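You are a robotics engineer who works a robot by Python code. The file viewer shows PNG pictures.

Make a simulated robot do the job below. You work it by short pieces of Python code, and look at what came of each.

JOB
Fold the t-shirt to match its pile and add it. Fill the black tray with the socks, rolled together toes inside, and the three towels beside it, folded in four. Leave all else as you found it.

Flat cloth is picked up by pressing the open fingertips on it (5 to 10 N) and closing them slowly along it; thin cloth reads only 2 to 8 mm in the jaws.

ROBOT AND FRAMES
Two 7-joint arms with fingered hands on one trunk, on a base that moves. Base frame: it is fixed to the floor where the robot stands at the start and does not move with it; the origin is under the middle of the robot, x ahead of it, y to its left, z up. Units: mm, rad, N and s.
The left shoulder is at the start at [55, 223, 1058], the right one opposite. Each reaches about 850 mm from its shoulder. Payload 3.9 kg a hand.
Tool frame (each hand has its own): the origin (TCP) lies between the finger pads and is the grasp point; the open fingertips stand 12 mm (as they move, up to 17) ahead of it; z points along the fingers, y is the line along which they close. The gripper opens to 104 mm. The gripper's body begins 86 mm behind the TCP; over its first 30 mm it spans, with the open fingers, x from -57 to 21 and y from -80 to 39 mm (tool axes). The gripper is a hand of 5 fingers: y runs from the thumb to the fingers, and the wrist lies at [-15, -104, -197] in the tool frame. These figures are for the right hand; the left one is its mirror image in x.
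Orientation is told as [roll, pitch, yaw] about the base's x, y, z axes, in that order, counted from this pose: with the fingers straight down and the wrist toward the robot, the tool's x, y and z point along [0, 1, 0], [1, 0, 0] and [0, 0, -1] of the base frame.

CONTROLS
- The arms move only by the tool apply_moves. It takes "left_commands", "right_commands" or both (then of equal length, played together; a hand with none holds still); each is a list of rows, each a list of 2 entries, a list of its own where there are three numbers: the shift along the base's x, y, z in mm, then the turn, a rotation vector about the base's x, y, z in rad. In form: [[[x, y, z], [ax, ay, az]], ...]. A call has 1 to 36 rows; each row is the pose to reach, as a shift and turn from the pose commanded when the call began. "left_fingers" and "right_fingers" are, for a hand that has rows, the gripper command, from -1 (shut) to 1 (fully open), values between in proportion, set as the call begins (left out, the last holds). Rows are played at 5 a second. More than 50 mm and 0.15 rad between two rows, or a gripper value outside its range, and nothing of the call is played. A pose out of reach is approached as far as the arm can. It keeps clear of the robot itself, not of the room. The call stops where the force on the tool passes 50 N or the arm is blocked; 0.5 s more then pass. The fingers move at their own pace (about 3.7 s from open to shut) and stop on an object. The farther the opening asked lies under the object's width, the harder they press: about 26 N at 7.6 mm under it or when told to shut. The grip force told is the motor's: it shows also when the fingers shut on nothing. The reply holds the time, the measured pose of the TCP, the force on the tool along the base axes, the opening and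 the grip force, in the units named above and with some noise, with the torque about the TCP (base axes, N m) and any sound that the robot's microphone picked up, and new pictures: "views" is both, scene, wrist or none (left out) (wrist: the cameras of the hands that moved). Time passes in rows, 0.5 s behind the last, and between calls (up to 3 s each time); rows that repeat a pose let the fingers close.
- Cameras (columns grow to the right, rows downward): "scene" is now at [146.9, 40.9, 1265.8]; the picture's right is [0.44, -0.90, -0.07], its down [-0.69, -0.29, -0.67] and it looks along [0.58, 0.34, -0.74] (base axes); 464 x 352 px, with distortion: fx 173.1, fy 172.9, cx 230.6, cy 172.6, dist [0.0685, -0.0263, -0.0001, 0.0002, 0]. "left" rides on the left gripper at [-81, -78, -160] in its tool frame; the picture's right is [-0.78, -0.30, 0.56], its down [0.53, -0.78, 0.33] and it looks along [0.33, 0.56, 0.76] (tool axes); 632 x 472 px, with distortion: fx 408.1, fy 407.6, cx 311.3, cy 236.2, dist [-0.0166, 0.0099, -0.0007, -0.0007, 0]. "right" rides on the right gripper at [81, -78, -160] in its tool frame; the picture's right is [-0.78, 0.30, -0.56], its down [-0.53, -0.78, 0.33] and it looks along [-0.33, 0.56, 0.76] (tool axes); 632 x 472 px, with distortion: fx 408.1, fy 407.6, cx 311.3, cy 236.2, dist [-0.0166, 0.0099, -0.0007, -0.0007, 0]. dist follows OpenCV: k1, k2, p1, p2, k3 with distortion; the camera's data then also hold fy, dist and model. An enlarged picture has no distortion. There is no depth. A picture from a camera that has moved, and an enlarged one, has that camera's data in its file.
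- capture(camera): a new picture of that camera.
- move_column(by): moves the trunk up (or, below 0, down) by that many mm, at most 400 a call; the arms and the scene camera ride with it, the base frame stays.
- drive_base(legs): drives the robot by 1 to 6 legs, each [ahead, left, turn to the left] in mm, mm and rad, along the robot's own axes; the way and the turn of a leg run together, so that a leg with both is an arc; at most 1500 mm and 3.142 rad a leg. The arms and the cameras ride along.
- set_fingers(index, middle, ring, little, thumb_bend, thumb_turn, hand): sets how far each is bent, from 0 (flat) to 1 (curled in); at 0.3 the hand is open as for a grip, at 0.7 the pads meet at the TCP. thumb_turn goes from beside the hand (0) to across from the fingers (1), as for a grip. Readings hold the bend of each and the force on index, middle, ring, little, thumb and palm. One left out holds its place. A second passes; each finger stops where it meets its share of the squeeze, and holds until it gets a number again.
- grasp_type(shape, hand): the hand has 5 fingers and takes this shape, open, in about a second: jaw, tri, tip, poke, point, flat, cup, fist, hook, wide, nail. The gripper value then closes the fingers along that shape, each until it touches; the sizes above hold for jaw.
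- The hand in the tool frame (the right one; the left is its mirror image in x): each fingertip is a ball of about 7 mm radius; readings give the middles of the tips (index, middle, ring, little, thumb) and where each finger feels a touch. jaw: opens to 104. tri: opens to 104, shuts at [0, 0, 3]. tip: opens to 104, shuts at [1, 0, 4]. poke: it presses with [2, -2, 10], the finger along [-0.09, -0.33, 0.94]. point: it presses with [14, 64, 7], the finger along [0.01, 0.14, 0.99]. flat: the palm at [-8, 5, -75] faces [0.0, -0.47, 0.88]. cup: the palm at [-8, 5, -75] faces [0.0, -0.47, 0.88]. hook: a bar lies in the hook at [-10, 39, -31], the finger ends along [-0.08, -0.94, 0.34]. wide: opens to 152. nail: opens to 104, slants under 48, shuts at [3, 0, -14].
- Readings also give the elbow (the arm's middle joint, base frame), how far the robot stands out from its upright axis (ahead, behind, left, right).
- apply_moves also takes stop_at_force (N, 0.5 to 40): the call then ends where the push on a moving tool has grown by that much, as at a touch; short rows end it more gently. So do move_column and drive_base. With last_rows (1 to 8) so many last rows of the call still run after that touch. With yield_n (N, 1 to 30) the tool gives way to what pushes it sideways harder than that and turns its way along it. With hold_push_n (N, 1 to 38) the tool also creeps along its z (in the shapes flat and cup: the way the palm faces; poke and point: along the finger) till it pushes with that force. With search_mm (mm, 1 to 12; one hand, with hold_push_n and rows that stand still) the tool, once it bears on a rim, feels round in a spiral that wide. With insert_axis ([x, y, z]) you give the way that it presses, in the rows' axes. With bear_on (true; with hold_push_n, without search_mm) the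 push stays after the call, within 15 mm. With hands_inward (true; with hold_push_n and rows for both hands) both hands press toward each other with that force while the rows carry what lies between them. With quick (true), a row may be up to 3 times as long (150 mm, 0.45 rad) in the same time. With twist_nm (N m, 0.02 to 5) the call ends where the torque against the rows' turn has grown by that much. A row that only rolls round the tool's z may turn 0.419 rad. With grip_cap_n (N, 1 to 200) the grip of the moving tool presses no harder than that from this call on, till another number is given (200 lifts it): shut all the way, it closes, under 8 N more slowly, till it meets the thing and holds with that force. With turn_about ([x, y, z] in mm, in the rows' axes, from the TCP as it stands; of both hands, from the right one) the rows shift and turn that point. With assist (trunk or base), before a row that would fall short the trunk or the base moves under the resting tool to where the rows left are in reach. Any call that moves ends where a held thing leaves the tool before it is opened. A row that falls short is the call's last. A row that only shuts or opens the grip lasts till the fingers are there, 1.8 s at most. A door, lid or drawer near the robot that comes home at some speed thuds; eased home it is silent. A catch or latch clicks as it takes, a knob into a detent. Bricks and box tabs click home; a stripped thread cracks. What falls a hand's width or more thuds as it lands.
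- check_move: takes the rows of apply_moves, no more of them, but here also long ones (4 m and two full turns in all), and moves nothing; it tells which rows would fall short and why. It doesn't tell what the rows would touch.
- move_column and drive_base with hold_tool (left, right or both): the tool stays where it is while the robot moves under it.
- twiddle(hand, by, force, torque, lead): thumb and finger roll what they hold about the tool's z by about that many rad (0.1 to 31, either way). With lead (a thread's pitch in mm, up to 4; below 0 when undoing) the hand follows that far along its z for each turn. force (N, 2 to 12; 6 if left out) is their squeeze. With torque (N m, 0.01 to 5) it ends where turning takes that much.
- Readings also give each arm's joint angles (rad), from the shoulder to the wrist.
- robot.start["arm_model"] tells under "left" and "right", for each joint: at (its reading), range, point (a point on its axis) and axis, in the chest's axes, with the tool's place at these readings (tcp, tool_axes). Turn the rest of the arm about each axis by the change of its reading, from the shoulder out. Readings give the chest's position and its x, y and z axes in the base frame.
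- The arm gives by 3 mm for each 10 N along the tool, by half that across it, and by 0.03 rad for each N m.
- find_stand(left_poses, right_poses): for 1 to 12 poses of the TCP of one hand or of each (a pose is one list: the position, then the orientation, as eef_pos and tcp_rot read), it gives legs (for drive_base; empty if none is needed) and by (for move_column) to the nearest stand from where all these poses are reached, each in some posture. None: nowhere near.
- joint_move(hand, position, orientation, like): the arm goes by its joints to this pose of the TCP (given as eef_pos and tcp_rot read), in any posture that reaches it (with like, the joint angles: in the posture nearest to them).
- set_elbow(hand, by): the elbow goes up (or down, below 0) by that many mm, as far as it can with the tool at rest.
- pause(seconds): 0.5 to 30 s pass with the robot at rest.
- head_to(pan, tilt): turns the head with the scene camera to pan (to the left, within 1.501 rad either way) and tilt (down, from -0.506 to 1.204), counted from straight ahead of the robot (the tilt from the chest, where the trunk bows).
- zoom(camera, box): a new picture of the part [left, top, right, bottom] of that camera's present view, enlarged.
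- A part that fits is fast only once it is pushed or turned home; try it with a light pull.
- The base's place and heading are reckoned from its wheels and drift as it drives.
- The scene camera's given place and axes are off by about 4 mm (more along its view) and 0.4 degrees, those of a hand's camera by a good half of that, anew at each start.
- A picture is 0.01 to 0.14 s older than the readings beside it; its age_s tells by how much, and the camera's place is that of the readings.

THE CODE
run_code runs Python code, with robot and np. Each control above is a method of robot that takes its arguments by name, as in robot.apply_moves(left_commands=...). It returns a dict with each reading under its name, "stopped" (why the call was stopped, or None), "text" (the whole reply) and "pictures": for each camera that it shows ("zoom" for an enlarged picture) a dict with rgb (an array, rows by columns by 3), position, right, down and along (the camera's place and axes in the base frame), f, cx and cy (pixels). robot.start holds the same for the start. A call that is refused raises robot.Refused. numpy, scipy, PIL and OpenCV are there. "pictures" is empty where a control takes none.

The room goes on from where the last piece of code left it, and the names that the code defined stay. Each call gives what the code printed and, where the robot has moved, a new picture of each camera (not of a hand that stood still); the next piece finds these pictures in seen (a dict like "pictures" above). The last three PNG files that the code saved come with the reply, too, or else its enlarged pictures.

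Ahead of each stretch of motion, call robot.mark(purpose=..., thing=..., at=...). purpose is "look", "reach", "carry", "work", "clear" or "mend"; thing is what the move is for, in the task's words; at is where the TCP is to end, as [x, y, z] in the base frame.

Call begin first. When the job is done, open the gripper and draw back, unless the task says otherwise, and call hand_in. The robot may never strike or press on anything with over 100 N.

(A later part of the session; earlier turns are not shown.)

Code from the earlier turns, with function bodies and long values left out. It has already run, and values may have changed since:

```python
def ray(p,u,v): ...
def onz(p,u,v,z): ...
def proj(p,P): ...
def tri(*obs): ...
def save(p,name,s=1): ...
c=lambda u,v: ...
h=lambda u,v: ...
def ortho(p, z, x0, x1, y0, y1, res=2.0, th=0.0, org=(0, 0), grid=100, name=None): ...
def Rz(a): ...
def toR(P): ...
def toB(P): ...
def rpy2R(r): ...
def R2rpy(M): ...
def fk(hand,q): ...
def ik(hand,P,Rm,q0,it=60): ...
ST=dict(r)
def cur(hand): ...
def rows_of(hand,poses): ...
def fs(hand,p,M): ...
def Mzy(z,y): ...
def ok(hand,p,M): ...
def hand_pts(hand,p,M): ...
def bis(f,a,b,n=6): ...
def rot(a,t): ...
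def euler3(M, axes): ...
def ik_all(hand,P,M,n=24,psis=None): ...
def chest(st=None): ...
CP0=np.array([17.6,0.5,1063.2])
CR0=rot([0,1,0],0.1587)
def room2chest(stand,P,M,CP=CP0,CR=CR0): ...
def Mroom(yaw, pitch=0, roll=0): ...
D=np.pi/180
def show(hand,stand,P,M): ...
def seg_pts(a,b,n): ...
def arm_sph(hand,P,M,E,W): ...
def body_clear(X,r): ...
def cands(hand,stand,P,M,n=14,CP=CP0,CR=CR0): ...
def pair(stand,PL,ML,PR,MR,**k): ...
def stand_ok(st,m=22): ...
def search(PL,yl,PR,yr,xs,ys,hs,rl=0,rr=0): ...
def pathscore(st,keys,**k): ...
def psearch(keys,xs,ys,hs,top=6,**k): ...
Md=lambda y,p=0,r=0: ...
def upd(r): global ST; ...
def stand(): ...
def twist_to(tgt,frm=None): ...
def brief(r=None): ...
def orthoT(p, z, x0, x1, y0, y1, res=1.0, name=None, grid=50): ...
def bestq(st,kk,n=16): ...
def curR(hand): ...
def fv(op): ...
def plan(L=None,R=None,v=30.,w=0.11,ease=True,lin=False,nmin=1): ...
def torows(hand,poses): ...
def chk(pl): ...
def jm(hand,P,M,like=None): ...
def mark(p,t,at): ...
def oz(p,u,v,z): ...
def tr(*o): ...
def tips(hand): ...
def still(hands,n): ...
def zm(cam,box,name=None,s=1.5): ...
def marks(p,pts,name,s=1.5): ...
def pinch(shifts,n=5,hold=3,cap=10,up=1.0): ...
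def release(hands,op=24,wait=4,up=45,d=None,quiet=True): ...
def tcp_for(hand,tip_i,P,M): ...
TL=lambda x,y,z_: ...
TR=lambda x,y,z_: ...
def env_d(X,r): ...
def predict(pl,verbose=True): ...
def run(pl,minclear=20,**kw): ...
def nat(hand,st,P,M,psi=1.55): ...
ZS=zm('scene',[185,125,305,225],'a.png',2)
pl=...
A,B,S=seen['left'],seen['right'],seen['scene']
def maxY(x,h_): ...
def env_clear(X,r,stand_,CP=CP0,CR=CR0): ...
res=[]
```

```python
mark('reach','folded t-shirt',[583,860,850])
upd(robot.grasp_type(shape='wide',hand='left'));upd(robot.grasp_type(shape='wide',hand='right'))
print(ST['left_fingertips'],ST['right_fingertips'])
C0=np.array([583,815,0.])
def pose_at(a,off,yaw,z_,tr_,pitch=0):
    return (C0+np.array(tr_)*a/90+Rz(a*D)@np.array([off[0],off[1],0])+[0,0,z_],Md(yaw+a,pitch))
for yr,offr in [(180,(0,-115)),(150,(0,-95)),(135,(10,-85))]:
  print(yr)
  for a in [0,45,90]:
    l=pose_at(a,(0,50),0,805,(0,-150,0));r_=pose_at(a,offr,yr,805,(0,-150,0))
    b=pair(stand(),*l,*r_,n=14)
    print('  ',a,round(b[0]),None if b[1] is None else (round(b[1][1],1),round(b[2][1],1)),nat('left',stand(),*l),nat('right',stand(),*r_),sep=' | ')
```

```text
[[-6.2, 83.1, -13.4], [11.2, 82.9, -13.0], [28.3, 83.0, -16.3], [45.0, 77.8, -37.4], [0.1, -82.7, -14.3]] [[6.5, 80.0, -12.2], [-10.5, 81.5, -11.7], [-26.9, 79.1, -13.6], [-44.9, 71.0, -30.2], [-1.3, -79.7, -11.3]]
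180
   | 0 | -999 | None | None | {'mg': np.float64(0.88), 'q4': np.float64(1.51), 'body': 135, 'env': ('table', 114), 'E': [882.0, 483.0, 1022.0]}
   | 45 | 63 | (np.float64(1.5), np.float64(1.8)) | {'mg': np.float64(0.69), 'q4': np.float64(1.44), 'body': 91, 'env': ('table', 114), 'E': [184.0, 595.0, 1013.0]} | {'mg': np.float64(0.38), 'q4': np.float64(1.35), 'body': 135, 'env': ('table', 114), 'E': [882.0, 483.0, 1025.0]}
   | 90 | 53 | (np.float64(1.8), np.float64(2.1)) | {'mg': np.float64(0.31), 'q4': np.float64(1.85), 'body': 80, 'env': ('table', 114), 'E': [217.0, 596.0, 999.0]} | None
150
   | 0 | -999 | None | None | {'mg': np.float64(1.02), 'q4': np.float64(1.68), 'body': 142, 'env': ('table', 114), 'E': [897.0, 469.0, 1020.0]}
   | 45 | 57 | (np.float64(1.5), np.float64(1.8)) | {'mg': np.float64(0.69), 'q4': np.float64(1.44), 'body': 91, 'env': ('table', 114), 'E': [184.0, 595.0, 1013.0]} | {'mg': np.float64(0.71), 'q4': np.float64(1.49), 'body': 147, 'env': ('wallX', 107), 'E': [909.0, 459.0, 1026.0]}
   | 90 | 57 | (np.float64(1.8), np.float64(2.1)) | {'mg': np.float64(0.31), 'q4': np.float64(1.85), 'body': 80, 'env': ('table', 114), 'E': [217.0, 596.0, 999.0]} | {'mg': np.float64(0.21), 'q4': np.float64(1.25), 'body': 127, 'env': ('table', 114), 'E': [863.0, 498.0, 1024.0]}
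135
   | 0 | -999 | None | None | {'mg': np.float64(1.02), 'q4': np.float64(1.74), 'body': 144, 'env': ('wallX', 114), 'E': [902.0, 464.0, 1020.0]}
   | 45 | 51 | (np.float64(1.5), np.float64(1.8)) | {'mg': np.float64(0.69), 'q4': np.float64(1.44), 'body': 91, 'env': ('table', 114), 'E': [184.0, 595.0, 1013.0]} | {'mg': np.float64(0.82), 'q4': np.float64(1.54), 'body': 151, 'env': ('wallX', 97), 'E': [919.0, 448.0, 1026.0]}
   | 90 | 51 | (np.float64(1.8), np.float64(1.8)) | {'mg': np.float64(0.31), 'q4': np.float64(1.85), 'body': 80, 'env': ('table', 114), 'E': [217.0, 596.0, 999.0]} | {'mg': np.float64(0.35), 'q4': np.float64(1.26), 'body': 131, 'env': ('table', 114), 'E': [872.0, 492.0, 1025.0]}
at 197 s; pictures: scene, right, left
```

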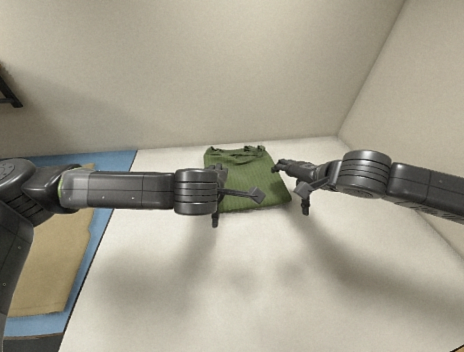

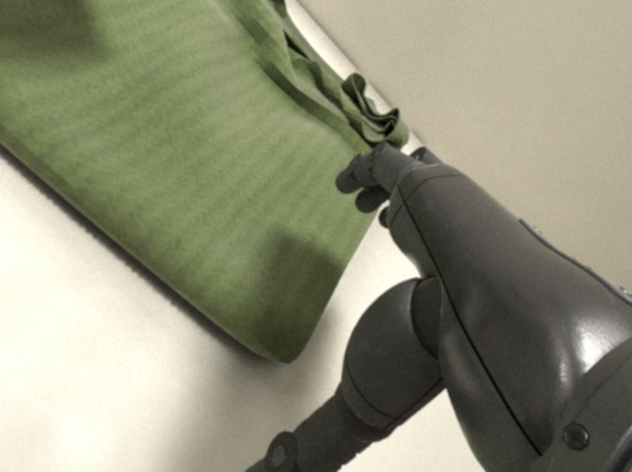

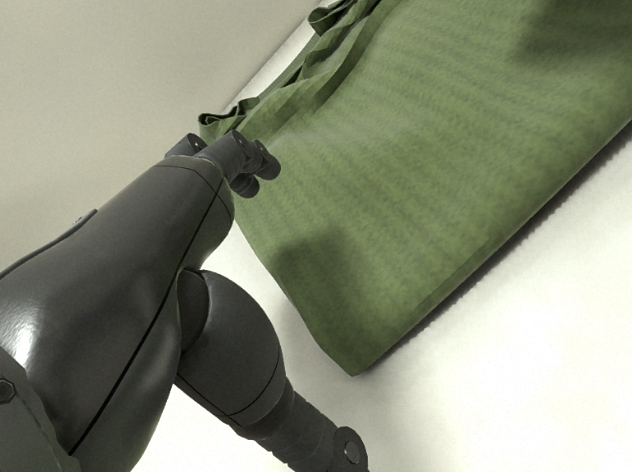

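```python
ML=Md(14,1,12);MR=Md(168,0,0)
PL=tcp_for('left',[0,4],[583,852,826],ML);PR=tcp_for('right',[0,4],[585,705,826],MR)
print(PL,PR,pair(stand(),PL,ML,PR,MR,n=14)[0])
pl=plan(L=[([530,790,890],Md(42,3,6)),(PL+[0,-4,35],ML),(PL,ML)],R=[([660,680,880],Md(130,3,0)),(PR+[5,0,35],MR),(PR,MR)],v=24)
predict(pl);print(chk(pl))
mark('reach','folded t-shirt',PL)
r=run(pl,quiet=True)
r=run(still(['left','right'],8),hold_push_n=5,force=True)
print(tips('left'),tips('right'))
```

```text
[581.61 857.69 813.09] [585.69 707.51 814.25] 13.986175562724384
pred left {} elbow end [ 266.  594. 1011.] q [ 1.57  0.05 -1.41  0.83  1.51 -0.9  -0.59]
pred right {'wallX': (45, 0)} elbow end [ 893.  475. 1020.] q [ 1.58  0.69 -1.5   1.58  1.84 -1.02 -0.68]
['every row is in reach']
["left joints allow a turn about the tool's z of: [0.349, -1.396]", "right joints allow a turn about the tool's z of: [2.967, -1.571]", 'stops so far: 2, the hardest at 82 N']
L [581.2 859.8 803.9] ypr [14.  1. 12.] F [0.3 0.1 2.8] open 151.7 grip 0.1 ff [0.0, 0.1, 0.1, 0.0, 0.0, 0.0] q [ 1.55  0.04 -1.4   0.81  1.51 -0.89 -0.61] elb [ 267.  593. 1006.]
R [585.6 707.4 802.3] ypr [168.  -0.   0.] F [ 0.  -0.1  2.6] open 152.1 grip 0.1 ff [0.0, 0.0, 0.0, 0.1, 0.0, 0.0] q [ 1.55  0.69 -1.5   1.58  1.83 -1.   -0.69] elb [ 891.  472. 1015.]
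stand 444 197 84.7 chest z 1065.4 t 202.6
[[663.8 871.1 817.1]
 [659.5 887.7 820.3]
 [655.6 903.2 827.1]
 [647.3 913.5 851.1]
 [500.4 837.1 818.2]] [[502.3 719.3 816.9]
 [507.  735.4 815.3]
 [509.9 752.9 819.1]
 [519.1 768.9 840.5]
 [667.5 689.5 817. ]]
at 203 s; pictures: scene, right, left
```

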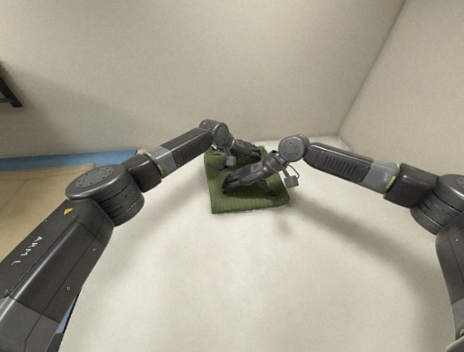

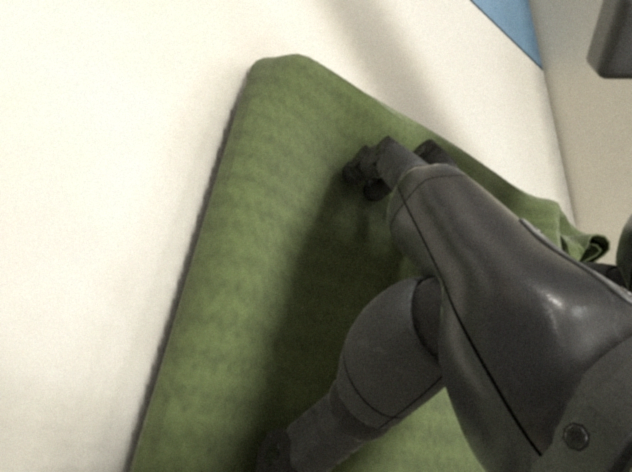

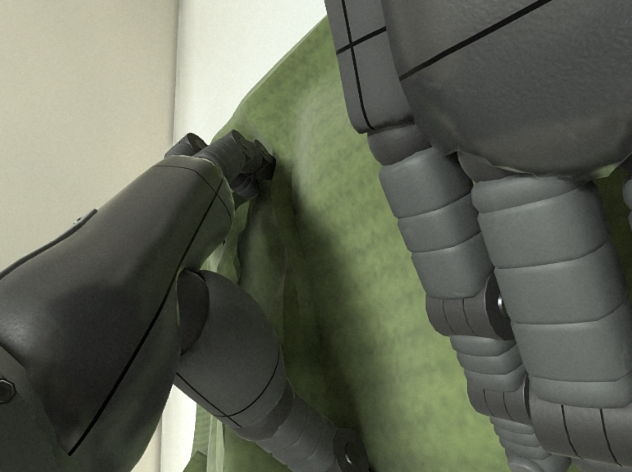

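```python
def rigid(hands,c,ang,tr_,n,dz=0):
    pl={};sp=np.ones(n);sp[0]=.5;sp[-1]=.5;s=np.cumsum(sp)/sp.sum()
    for k in hands:
        p,M=curR(k);c_=np.array([c[0],c[1],0.])
        pl[k]=[(c_+Rz(ang*D*f)@(p-c_)+np.array(tr_)*f+[0,0,dz],Rz(ang*D*f)@M) for f in s]
    return pl
pl=rigid(['left','right'],(583,815),40,(5,-85,0),14)
print(predict(pl))
mark('work','folded t-shirt',pl['left'][-1][0])
r=run(pl,hold_push_n=5)
z=zm('scene',[170,130,330,270],'a.png',2)
```

```text
pred left {} elbow end [ 220.  598. 1020.] q [ 1.6   0.19 -1.6   1.52  0.81 -1.2   0.87]
pred right {} elbow end [ 910.  458. 1008.] q [ 1.52  0.76 -1.44  1.5   2.06 -1.46 -1.46]
{'left': {}, 'right': {}}
["left joints allow a turn about the tool's z of: [1.745, -1.396]", "right joints allow a turn about the tool's z of: [3.142, -1.571]", 'stops so far: 2, the hardest at 82 N']
L [557.5 765.2 801.8] ypr [54.  1. 12.] F [0.3 2.3 7.2] open 151.7 grip 0.0 ff [0.0, 0.0, 0.0, 0.0, 0.0, 0.0] q [ 1.57  0.19 -1.56  1.51  0.79 -1.22  0.84] elb [ 218.  595. 1009.]
R [657.9 649.7 801.1] ypr [-152.    0.   -0.] F [-2.1  0.9  5.6] open 151.7 grip 0.0 ff [0.0, 0.0, 0.1, 0.1, 0.0, 0.0] q [ 1.49  0.76 -1.4   1.5   2.04 -1.48 -1.46] elb [ 906.  455. 1004.]
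stand 444 197 84.7 chest z 1065.4 t 206.0
at 206 s; pictures: scene, right, left, a.png
```

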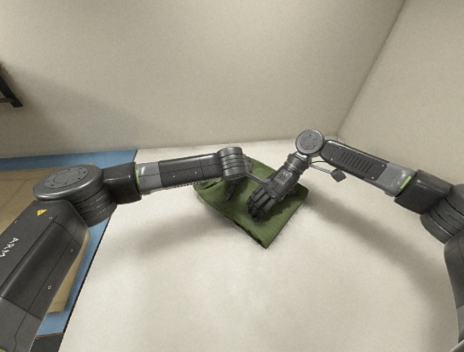

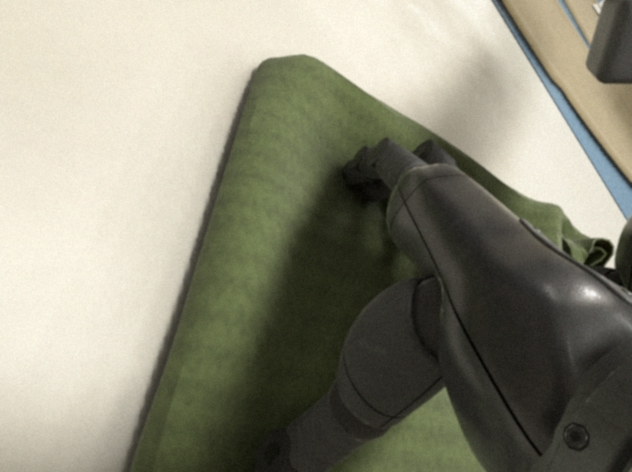

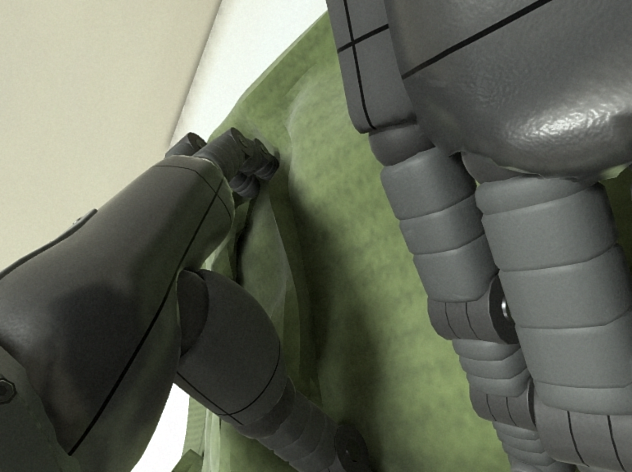

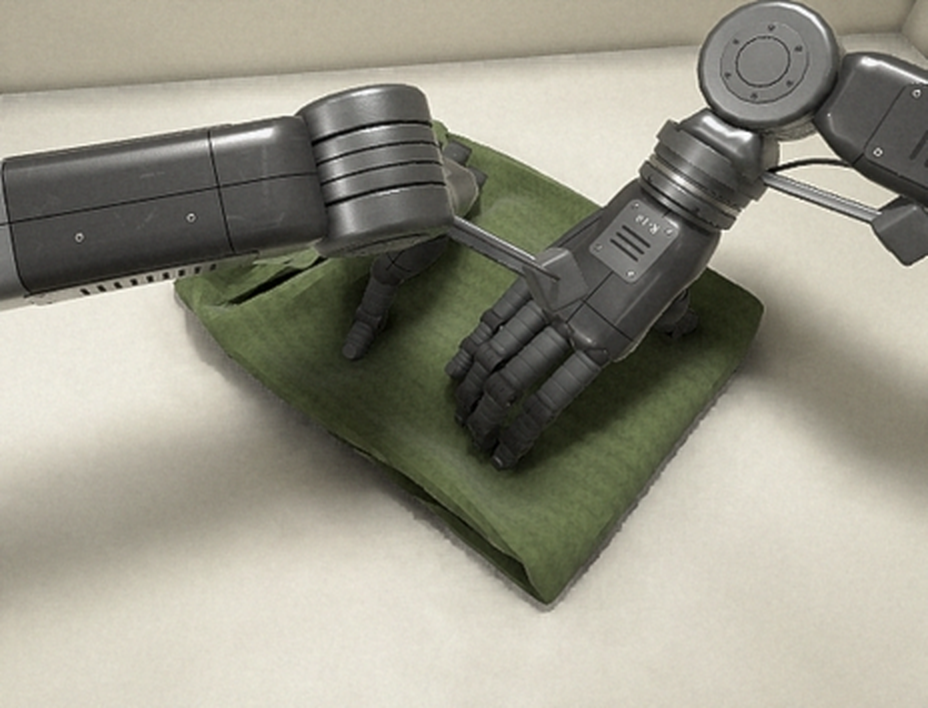

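```python
for cx,cy in [(590,660),(620,640),(640,610),(600,600)]:
    pl=rigid(['left','right'],(588,730),50,(cx-588,cy-730,0),14)
    b=pair(stand(),*pl['left'][-1],*pl['right'][-1],n=14)
    print((cx,cy),'press end',round(b[0]),chk(pl))
    xf=cx+165-10;res=[]
    for h_ in [20,35,50]:
        for x in [300,350,400,450]:
            y=maxY(x,h_)
            b=pair((x,y,h_*D),[xf,cy+104,818],Md(-14,-6),[xf,cy-104,818],Md(20,-6),n=14)
            if b[1] is not None: res.append((round(b[0]),x,y,h_,round(float(b[1][1]),1),round(float(b[2][1]),1)))
    print('   ',sorted(res,reverse=True)[:4])
```

```text
(590, 660) press end 16 ['every row is in reach']
    [(29, 450, 150, 50, 1.2, 2.1), (29, 450, 140, 35, 1.5, 1.5), (29, 400, 150, 50, 0.0, 2.1), (29, 400, 140, 35, 1.2, 1.5)]
(620, 640) press end 16 ['every row is in reach']
    [(29, 450, 150, 50, 1.2, 2.1), (29, 450, 140, 35, 1.5, 1.5), (29, 400, 150, 50, -0.3, 2.1), (29, 400, 140, 35, 1.2, 1.5)]
(640, 610) press end 16 ['every row is in reach']
    [(29, 450, 150, 50, 1.5, 2.1), (29, 450, 140, 35, 1.5, 1.8), (29, 400, 150, 50, 0.3, 2.1), (29, 400, 140, 35, 1.5, 1.8)]
(600, 600) press end 16 ['every row is in reach']
    [(29, 450, 150, 50, 1.5, 2.1), (29, 450, 140, 35, 1.5, 1.8), (29, 400, 150, 50, 1.5, 2.1), (29, 400, 140, 35, 1.5, 1.8)]
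at 206 s; pictures: scene
```

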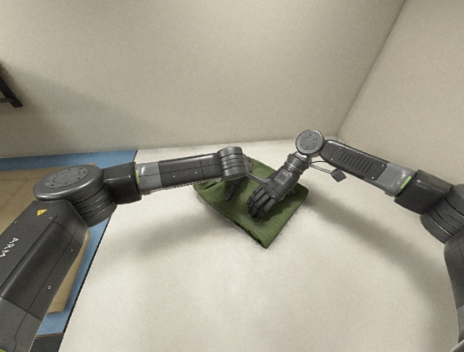

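```python
pl=rigid(['left','right'],(588,730),50,(52,-115,0),16)
print(predict(pl))
mark('work','folded t-shirt',pl['left'][-1][0])
r=run(pl,hold_push_n=5)
if not r['stopped']:
    p1,M1=curR('left');p2,M2=curR('right')
    mark('clear','folded t-shirt',[720,720,920])
    pl=plan(L=[(p1+[-5,5,50],M1),([540,700,915],Md(65,0,5)),([620,760,930],Md(30,0,0))],R=[(p2+[5,0,50],M2),([800,560,905],Md(200,0,0)),([800,520,930],Md(130,0,0))],v=34)
    print(predict(pl),chk(pl))
```

```text
pred left {} elbow end [ 348.  576. 1016.] q [ 1.59 -0.21 -1.65  1.53  0.92 -1.98  1.91]
pred right {} elbow end [ 907.  461. 1013.] q [ 1.54  0.74 -1.47  1.43  1.93 -1.97 -2.25]
{'left': {}, 'right': {}}
["left joints allow a turn about the tool's z of: [3.316, -0.524]", "right joints allow a turn about the tool's z of: [3.142, -0.873]", 'stops so far: 2, the hardest at 82 N']
L [593.3 614.4 800.7] ypr [104.   1.  12.] F [-0.6  2.5  8. ] open 151.7 grip 0.0 ff [0.1, 0.1, 0.0, 0.0, 0.0, 0.0] q [ 1.53 -0.21 -1.59  1.52  0.84 -2.03  1.87] elb [346. 571. 998.]
R [746.6 616.4 801.2] ypr [-102.    0.   -0.] F [-1.2 -0.5  3.7] open 151.7 grip 0.0 ff [0.1, 0.1, 0.1, 0.0, 0.0, 0.0] q [ 1.51  0.75 -1.42  1.44  1.91 -1.99 -2.24] elb [ 904.  458. 1009.]
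stand 444 197 84.7 chest z 1065.4 t 210.0
pred left {} elbow end [ 250.  599. 1072.] q [ 1.75  0.1  -1.38  1.23  1.42 -1.12  0.19]
pred right {'wallX': (17, 17)} elbow end [1002.  182. 1057.] q [ 1.9   1.69 -1.47  2.26  1.86 -1.16 -0.21]
{'left': {}, 'right': {'wallX': (17, 17)}} ['every row is in reach']
at 210 s; pictures: scene, right, left
```

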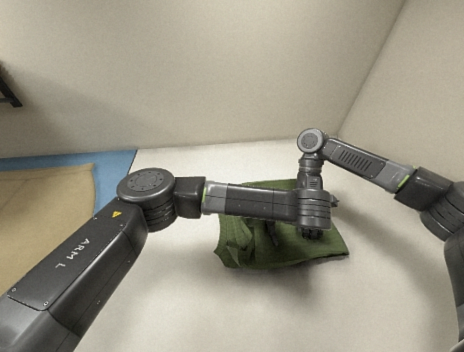

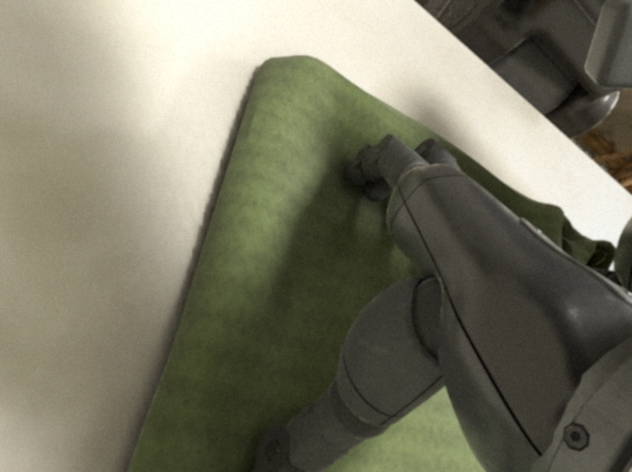

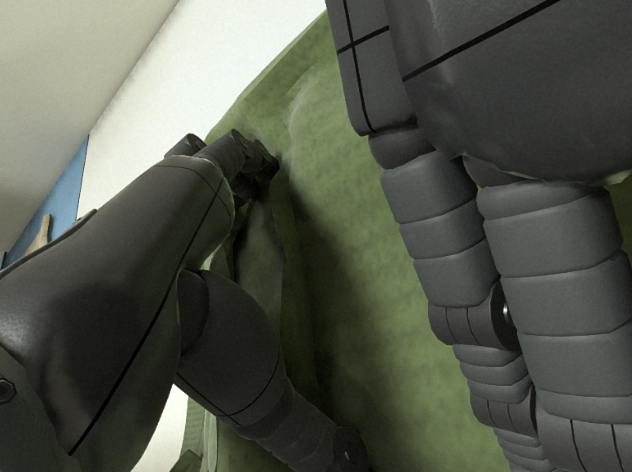

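```python
mark('clear','folded t-shirt',[600,750,930])
pl=plan(L=[(p1+[-3,3,50],M1),([570,690,915],Md(70,0,5)),([600,760,930],Md(35,0,0))],R=[(p2+[3,0,50],M2),([760,600,905],Md(200,0,0)),([750,610,930],Md(135,0,0))],v=34)
r=run(pl,quiet=True)
mark('reach','folded t-shirt',[795,714,880])
upd(robot.grasp_type(shape='jaw',hand='left'));upd(robot.grasp_type(shape='jaw',hand='right'))
r=upd(robot.drive_base(legs=[twist_to((420,130,35*D))],hold_tool='both'));brief(r)
r=upd(robot.head_to(pan=0.25,tilt=0.65))
z=r['pictures']['scene'];orthoT(z,815,400,1100,-100,850,res=1,name='c.png');
```

```text
['stops so far: 2, the hardest at 82 N']
L [604.1 758.9 927.6] ypr [34.  0. -0.] F [ 0.2  0.2 -0.1] open 96.2 grip 0.1 ff [0.1, 0.0, 0.1, 0.0, 0.0, 0.0] q [ 1.68  1.41 -1.3   1.87  1.34 -1.2   0.49] elb [ 218.  649. 1061.]
R [754.1 609.2 928.1] ypr [134.  -0.   1.] F [-0.1  0.2 -0.1] open 103.6 grip 0.1 ff [0.0, 0.0, 0.0, 0.1, 0.1, 0.0] q [ 1.82 -0.32 -1.45  0.5   2.06 -1.31 -0.96] elb [ 774.  249. 1092.]
stand 420 133 34.2 chest z 1065.2 t 225.8
at 228 s; pictures: scene, right, left, c.png
```

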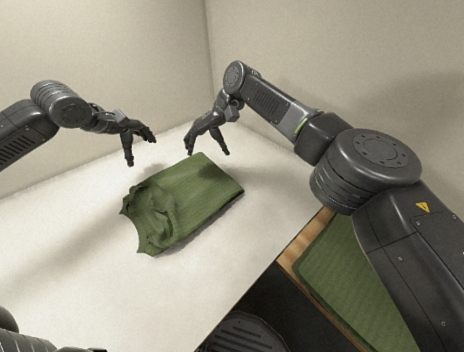

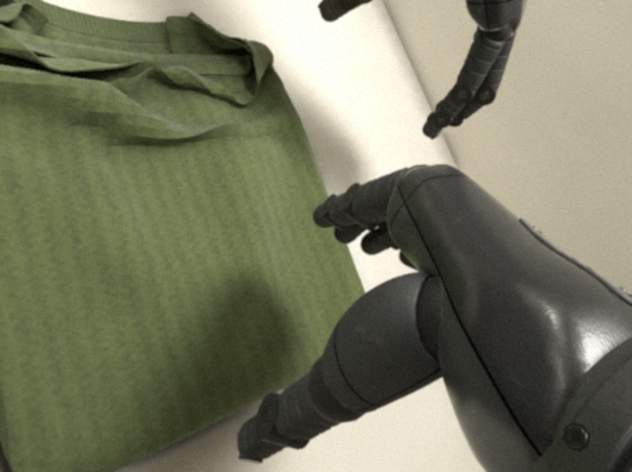

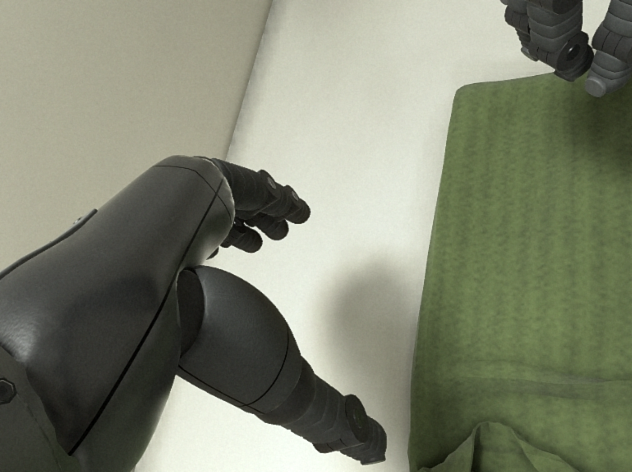

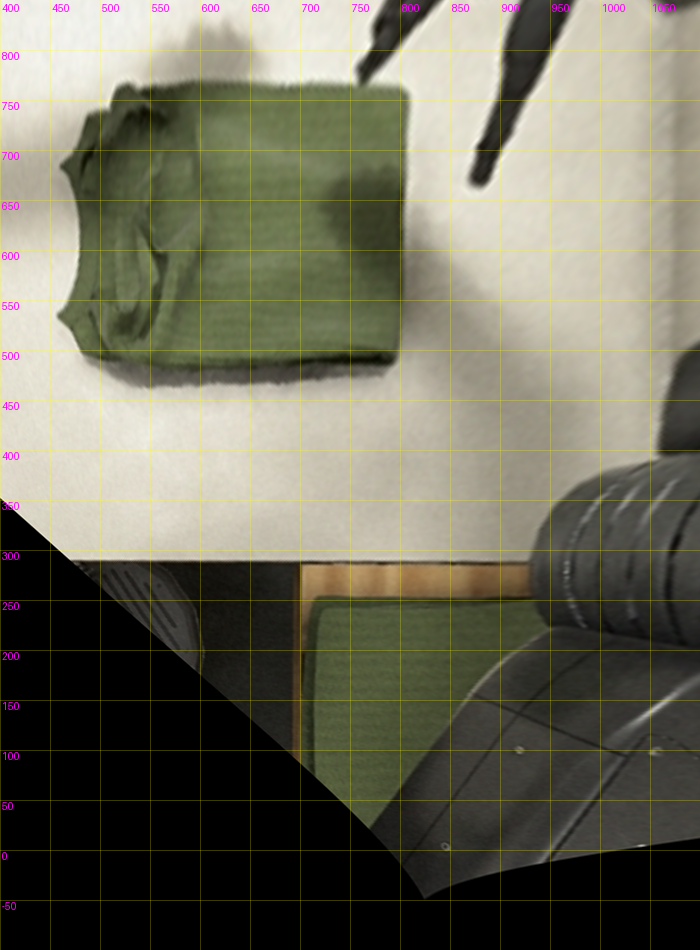

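```python
mark('reach','folded t-shirt',[788,722,868])
pl=plan(L=[([700,770,915],Md(10)),([788,724,868],Md(-16,-6))],R=[([790,540,915],Md(75)),([783,516,868],Md(16,-6))],v=30)
print(predict(pl),chk(pl))
r=run(pl,lf=26,rf=26)
```

```text
pred left {} elbow end [ 428.  662. 1038.] q [ 1.62  0.76 -1.31  1.11  1.71 -1.24 -0.58]
pred right {} elbow end [ 793.  209. 1183.] q [ 2.15 -0.18 -2.04  1.37  1.57 -1.27  1.86]
{'left': {}, 'right': {}} ['every row is in reach']
["left joints allow a turn about the tool's z of: [0.698, -2.793]", "right joints allow a turn about the tool's z of: [0.873, -2.618]", 'stops so far: 2, the hardest at 82 N']
L [789.  722.9 868.8] ypr [-16.  -6.   0.] F [0.7 0.2 0.3] open 26.6 grip 0.0 ff [0.0, 0.0, 0.0, 0.1, 0.0, 0.0] q [ 1.62  0.76 -1.31  1.13  1.7  -1.24 -0.56] elb [ 426.  661. 1039.]
R [783.9 513.9 867.7] ypr [16. -6.  0.] F [-0.1 -0.4 -0.4] open 27.8 grip 0.1 ff [0.1, 0.1, 0.0, 0.1, 0.0, 0.0] q [ 1.91 -0.09 -1.74  1.4   1.25 -1.55  1.82] elb [ 830.  199. 1116.]
stand 420 133 34.2 chest z 1064.8 t 235.7
at 236 s; pictures: scene, right, left
```

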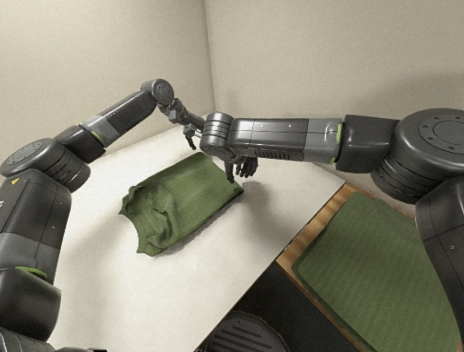

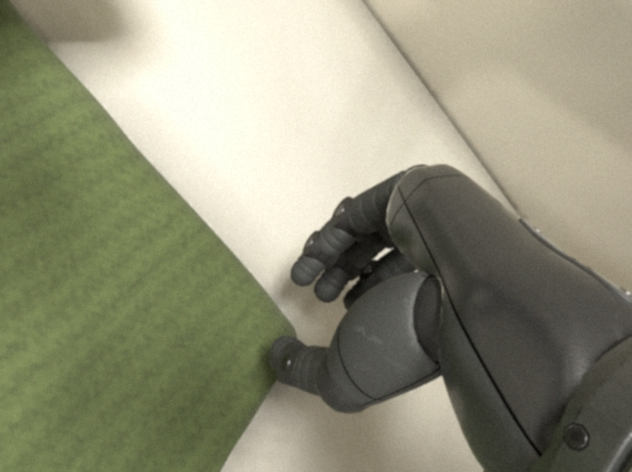

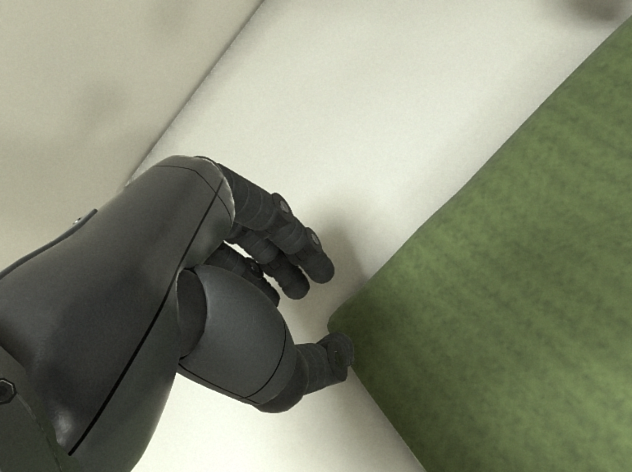

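```python
A,B=seen['left'],seen['right']
for zz_ in [812,822]:
    print(zz_,[oz(A,u,v,zz_) for u,v in [(329,320),(365,285),(440,207),(632,14),(422,468)]],[oz(B,u,v,zz_) for u,v in [(295,330),(220,240),(100,105),(20,12),(222,468)]])
print(tips('left'),tips('right'))
```

```text
812 [array([808.2, 743.1, 812. ]), array([806.9, 711.3, 812. ]), array([806.4, 648.2, 812. ]), array([802.6, 514.7, 812. ]), array([716.3, 752.1, 812. ])] [array([797.7, 492.5, 812. ]), array([802. , 563.1, 812. ]), array([804.4, 660.2, 812. ]), array([807. , 719.3, 812. ]), array([717.2, 478. , 812. ])]
822 [array([803.8, 739.5, 822. ]), array([802.5, 709.2, 822. ]), array([802.1, 648.9, 822. ]), array([798.4, 521.4, 822. ]), array([716. , 748.2, 822. ])] [array([793.4, 496.2, 822. ]), array([797.6, 563.6, 822. ]), array([799.9, 656.4, 822. ]), array([802.3, 712.8, 822. ]), array([716.5, 482.4, 822. ])]
[[806.7 711.4 862.1]
 [810.1 728.4 863.1]
 [815.9 744.3 866.2]
 [824.5 758.2 878.5]
 [768.2 728.3 868.1]] [[801.2 525.4 861.6]
 [805.2 509.2 861.6]
 [812.9 494.  865.4]
 [818.5 479.  877.4]
 [764.2 508.1 866.5]]
at 236 s; pictures: none, as the robot has not moved
```

```python
mark('reach','folded t-shirt',[793,720,816])
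r=run(plan(L=[([794,720,822],Md(-12,-9))],R=[([787,514,822],Md(12,-9))],v=10),lf=28,rf=28,hold=5,hold_push_n=6,quiet=True)
print(tips('left')[[0,1,4]],tips('right')[[0,1,4]])
mark('carry','folded t-shirt',[735,720,900])
r=pinch({'left':-11,'right':-11},n=6,hold=4,cap=18)
if not r['stopped']:
    r=run(plan(L=[([772,721,850],Md(-12,-5)),([735,721,905],Md(-12,0))],R=[([766,513,850],Md(12,-5)),([730,513,905],Md(12,0))],v=18))
    z=zm('scene',[100,110,280,280],'a.png',2)
```

```text
[[812.  709.7 807.9]
 [815.2 727.9 808.3]
 [771.4 725.1 816.2]] [[802.1 524.3 809.1]
 [804.6 506.7 807.5]
 [765.  510.2 814.4]]
["left joints allow a turn about the tool's z of: [0.698, -2.618]", "right joints allow a turn about the tool's z of: [0.698, -2.793]", 'stops so far: 2, the hardest at 82 N']
L [782.6 721.6 816.1] ypr [-12.  -9.  -0.] F [-0.6 -1.7  7.5] open 0.0 grip 17.9 ff [0.0, 0.0, 0.0, 0.0, 0.0, 0.0] q [ 1.54  0.76 -1.33  1.14  1.62 -1.18 -0.49] elb [ 425.  658. 1018.]
R [775.5 511.9 815.1] ypr [12. -9.  0.] F [1.9 1.  5.3] open 8.1 grip 17.9 ff [0.0, 0.1, 0.0, 0.0, 0.1, 0.0] q [ 1.71 -0.1  -1.66  1.35  1.1  -1.62  1.86] elb [ 829.  205. 1055.]
stand 420 133 34.2 chest z 1065.9 t 241.1
["left joints allow a turn about the tool's z of: [1.222, -3.316]", "right joints allow a turn about the tool's z of: [0.524, -3.142]", 'stops so far: 2, the hardest at 82 N']
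L [734.3 722.  902.1] ypr [-12.  -0.   0.] F [ 0.4 -0.3 -0.2] open 0.0 grip 17.9 ff [0.0, 0.0, 0.1, 0.0, 0.1, 0.0] q [ 1.57  0.99 -1.2   1.4   1.71 -1.21 -0.45] elb [ 352.  672. 1038.]
R [729.2 512.3 902.9] ypr [12. -1. -0.] F [-0.2  0.4 -0.7] open 5.5 grip 18.4 ff [0.1, 0.0, 0.0, 0.1, 0.1, 0.0] q [ 1.88 -0.2  -1.58  1.44  1.14 -1.82  1.97] elb [ 804.  224. 1107.]
stand 420 133 34.2 chest z 1065.7 t 243.1
at 243 s; pictures: scene, right, left, a.png
```

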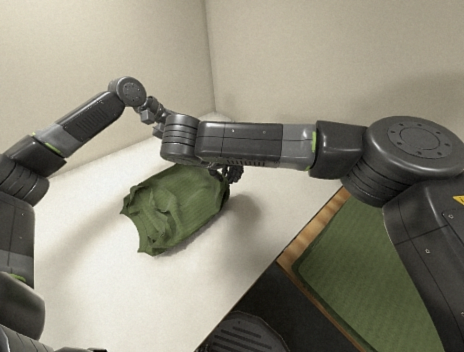

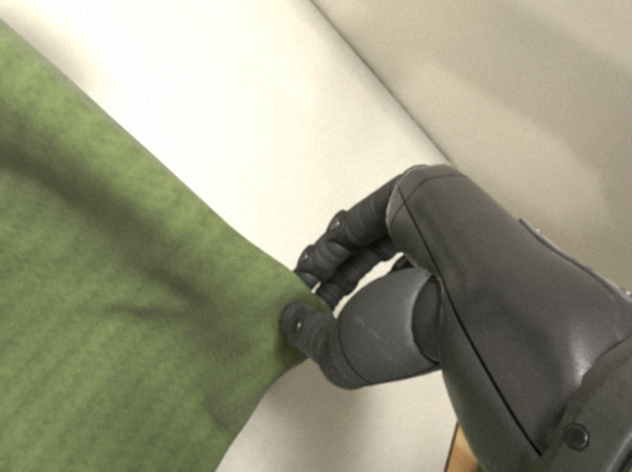

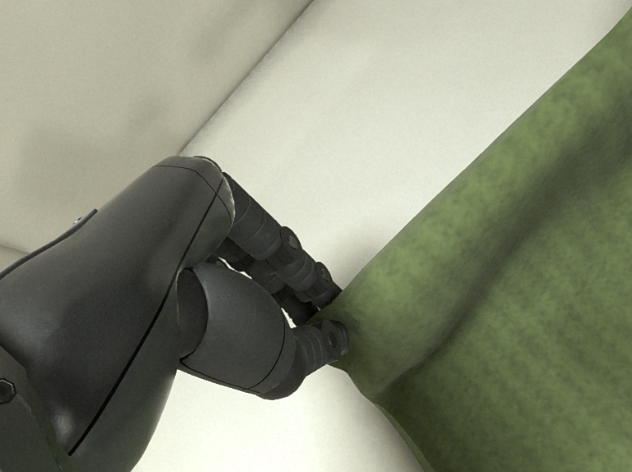

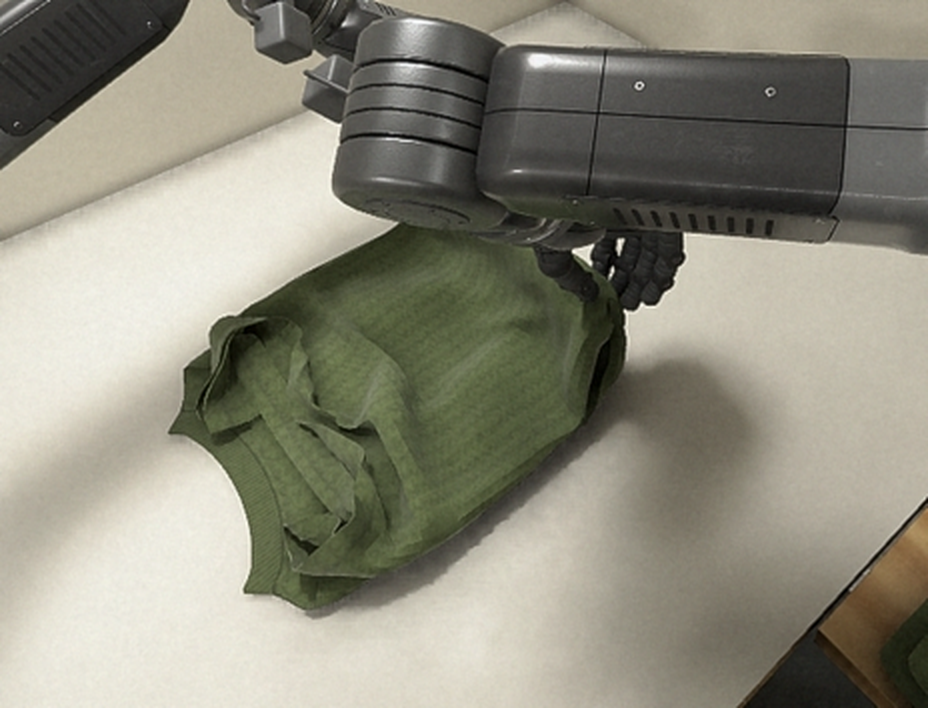

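```python
def fromrob(x,y,z_,st=None):
    st=st or stand(); return np.array([st[0],st[1],0])+Rz(st[2])@np.array([x,y,z_],float)
h_=stand()[2]/D
Lw=[([690,715,1010],Md(-12,14)),([680,690,1170],Md(-8,28)),([720,620,1215],Md(4,36)),(fromrob(520,104,1220),Md(h_-12,42))]
Rw=[([690,507,1010],Md(12,14)),([695,483,1170],Md(16,28)),([778,420,1215],Md(28,36)),(fromrob(520,-104,1220),Md(h_+12,42))]
pl=plan(L=Lw,R=Rw,v=26);print(predict(pl),chk(pl))
mark('carry','folded t-shirt',Lw[-1][0])
r=run(pl)
z=zm('scene',[130,30,464,352],'a.png',2)
```

```text
pred left {} elbow end [ 413.  650. 1161.] q [ 2.11  0.75 -1.15  2.06  0.91 -1.41  1.09]
pred right {} elbow end [ 880.  -91. 1207.] q [ 2.36  0.79 -1.45  2.07  0.98 -1.26  1.23]
{'left': {}, 'right': {}} ["right hand would fall short: row 8, 9, 10, 11 (row 8: the arm would meet the robot's body; short by 18.0 mm and 0.017 rad; another posture of the arm reaches the last pose; with assist the robot looks for a place from which the rows are in reach)"]
["right hand would fall short: row 8, 9, 10, 11 (row 8: the arm would meet the robot's body; short by 18.0 mm and 0.017 rad; another posture of the arm reaches the last pose; with assist the robot looks for a place from which the rows are in reach)"]
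Traceback (most recent call last):
  File "code79", line 9, in <module>
    r=run(pl)
  File "code56", line 32, in run
    return _run(pl,**kw)
  File "code18", line 44, in run
    print(c_); raise RuntimeError('would fall short')
               ^^^^^^^^^^^^^^^^^^^^^^^^^^^^^^^^^^^^^^
RuntimeError: would fall short
at 243 s; pictures: scene
```

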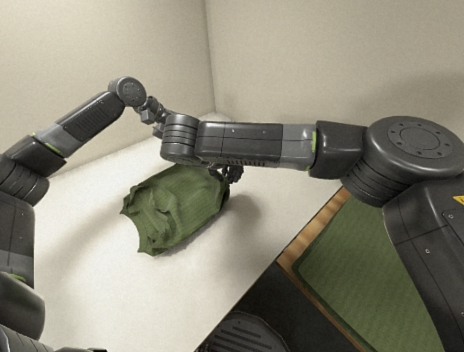

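```python
Lw=[([725,705,1010],Md(-10,14)),([750,660,1160],Md(-2,28)),([775,590,1212],Md(10,36)),(fromrob(530,104,1220),Md(h_-12,42))]
Rw=[([732,497,1010],Md(14,14)),([785,455,1160],Md(22,28)),([850,396,1212],Md(34,36)),(fromrob(530,-104,1220),Md(h_+12,42))]
pl=plan(L=Lw,R=Rw,v=26)
r=run(pl)
z=zm('scene',[130,30,464,352],'a.png',2)
```

```text
["left joints allow a turn about the tool's z of: [3.665, -2.094]", "right joints allow a turn about the tool's z of: [2.094, -3.665]", 'stops so far: 2, the hardest at 82 N']
L [ 800.5  517.  1219.2] ypr [22. 42.  0.] F [ 0.5 -0.4 -0.6] open 0.0 grip 18.0 ff [0.0, 0.0, 0.0, 0.0, 0.0, 0.1] q [ 2.1   0.74 -1.16  2.03  0.9  -1.39  1.08] elb [ 415.  648. 1161.]
R [ 917.3  345.5 1220. ] ypr [46. 42. -0.] F [-1.   1.  -0.8] open 5.2 grip 18.0 ff [0.0, 0.1, 0.0, 0.0, 0.0, 0.1] q [ 2.44  0.78 -1.56  2.04  0.99 -1.19  1.25] elb [ 870.  -97. 1221.]
stand 420 133 34.2 chest z 1065.4 t 248.4
at 249 s; pictures: scene, right, left, a.png
```

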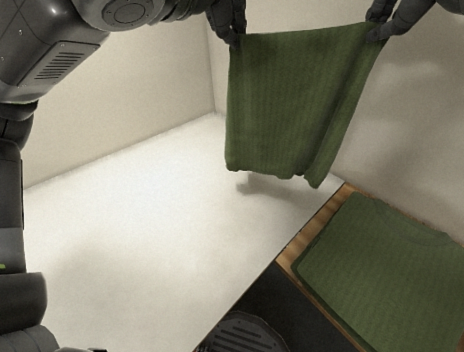

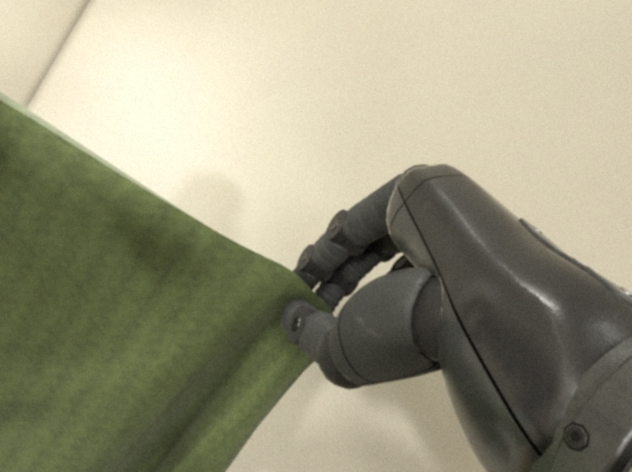

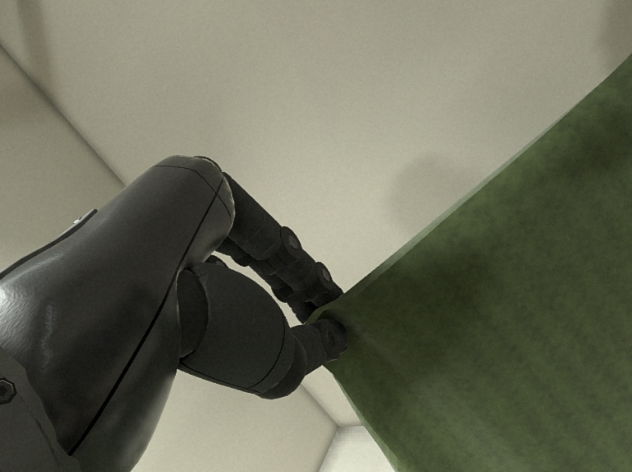

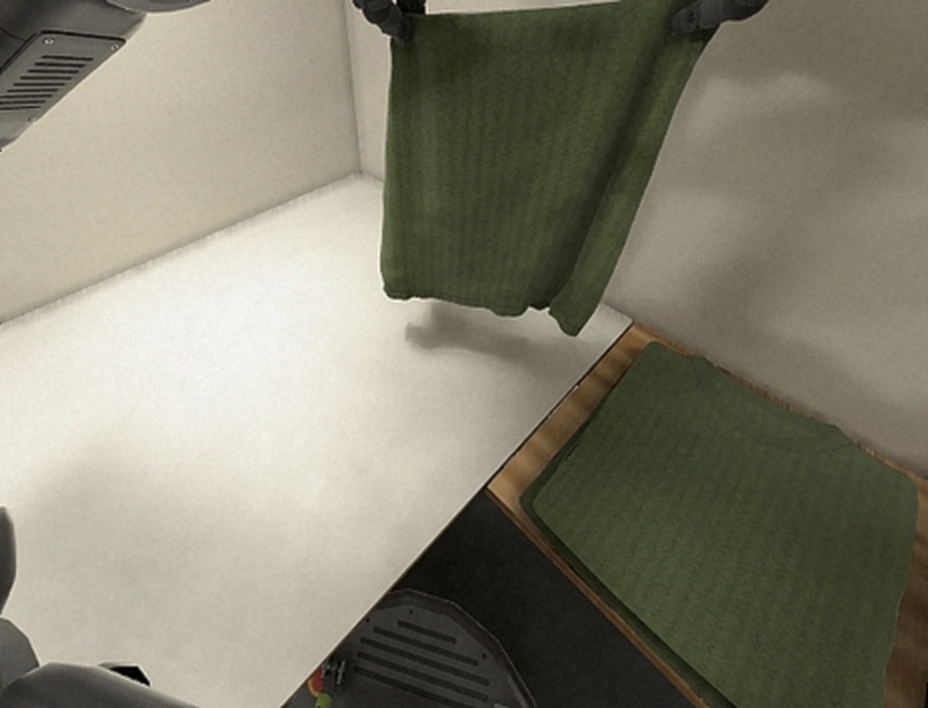

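```python
mark('carry','folded t-shirt',[780,214,1220])
r=upd(robot.drive_base(legs=[twist_to((255,108,0))]));brief(r)
r=upd(robot.head_to(pan=0.0,tilt=0.45))
z=r['pictures']['scene'];save(z,'a.png',2.5)
```

```text
['stops so far: 2, the hardest at 82 N']
L [ 789.1  213.9 1218.1] ypr [-12.  42.   0.] F [ 0.2 -0.4 -0.5] open 0.0 grip 18.3 ff [0.0, 0.0, 0.1, 0.0, 0.0, 0.0] q [ 2.1   0.74 -1.16  2.03  0.89 -1.39  1.08] elb [ 540.  537. 1160.]
R [ 790.3    6.3 1218.8] ypr [13. 42. -0.] F [-0.1  1.5 -1.2] open 5.2 grip 18.3 ff [0.0, 0.0, 0.1, 0.0, 0.0, 0.0] q [ 2.44  0.78 -1.56  2.04  0.98 -1.18  1.25] elb [ 503. -335. 1220.]
stand 251 103 0.6 chest z 1065.3 t 251.0
at 253 s; pictures: scene, right, left, a.png
```

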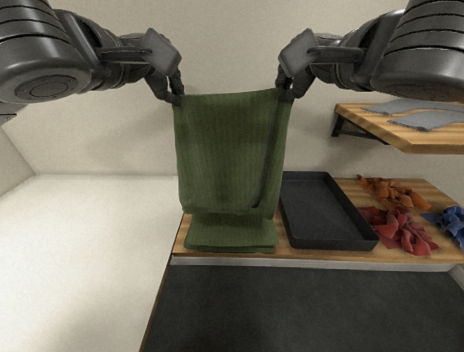

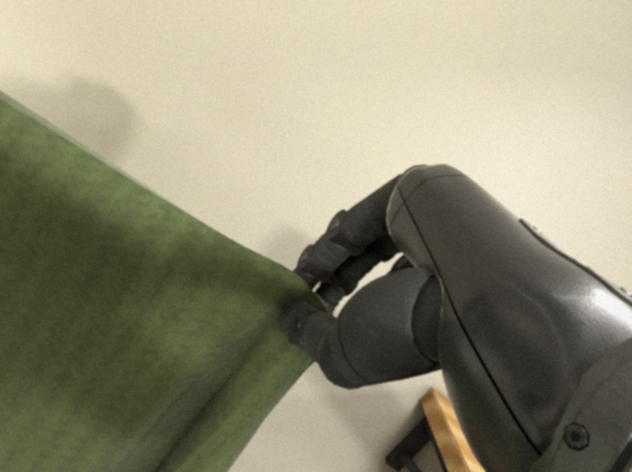

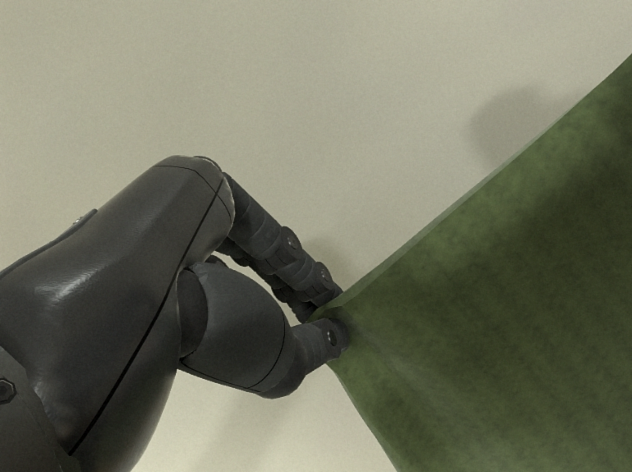

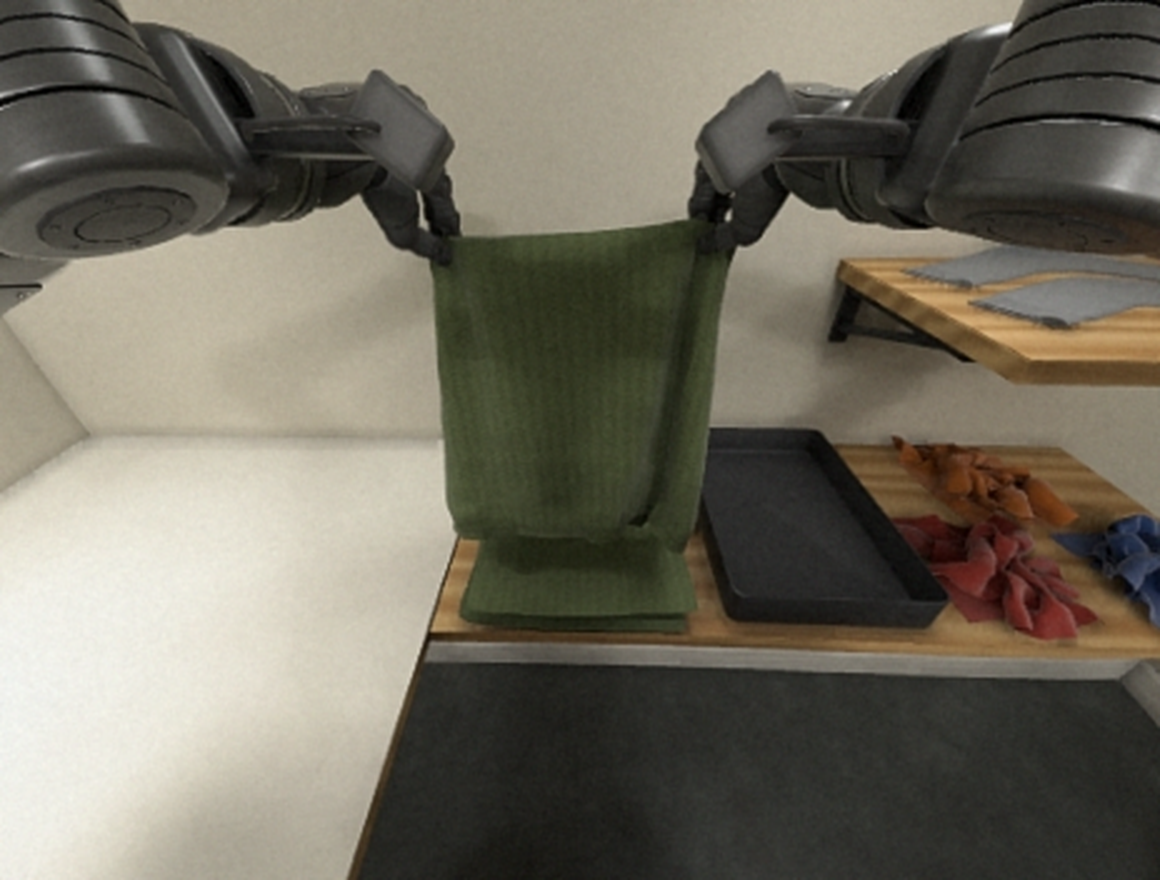

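```python
S=seen['scene'];Z=zm('scene',[170,180,300,262],'a.png',2.2)
f=lambda u,v:((u+.5)/2.5-.5,(v+.5)/2.5-.5)
print('wall',oz(S,*f(250,435),801),oz(S,*f(950,446),801),'shelf corner',oz(S,*f(431,631),801),oz(S,*f(900,640),801))
print('pile',oz(S,*f(466,612),822),oz(S,*f(696,611),822))
def onx(p,u,v,x):
    o,d=ray(p,u,v);o=toR(o);d=toR(d);return (o+d*(x-o[0])/d[0]).round(1)
for u,v in [(455,530),(570,540),(685,552),(443,238),(715,218)]: print(onx(S,*f(u,v),795))
```

```text
wall [1105.7  733.9  801. ] [1085.9 -564.9  801. ] shelf corner [712.  280.3 801. ] [ 711.5 -258.7  801. ]
pile [722.5 239.  822. ] [727.  -29.8 822. ]
[795.  261.  880.1]
[795.  119.  862.9]
[795.  -27.7 843.2]
[ 795.   215.8 1214.9]
[ 795.     4.6 1229.2]
at 253 s; pictures: a.png
```

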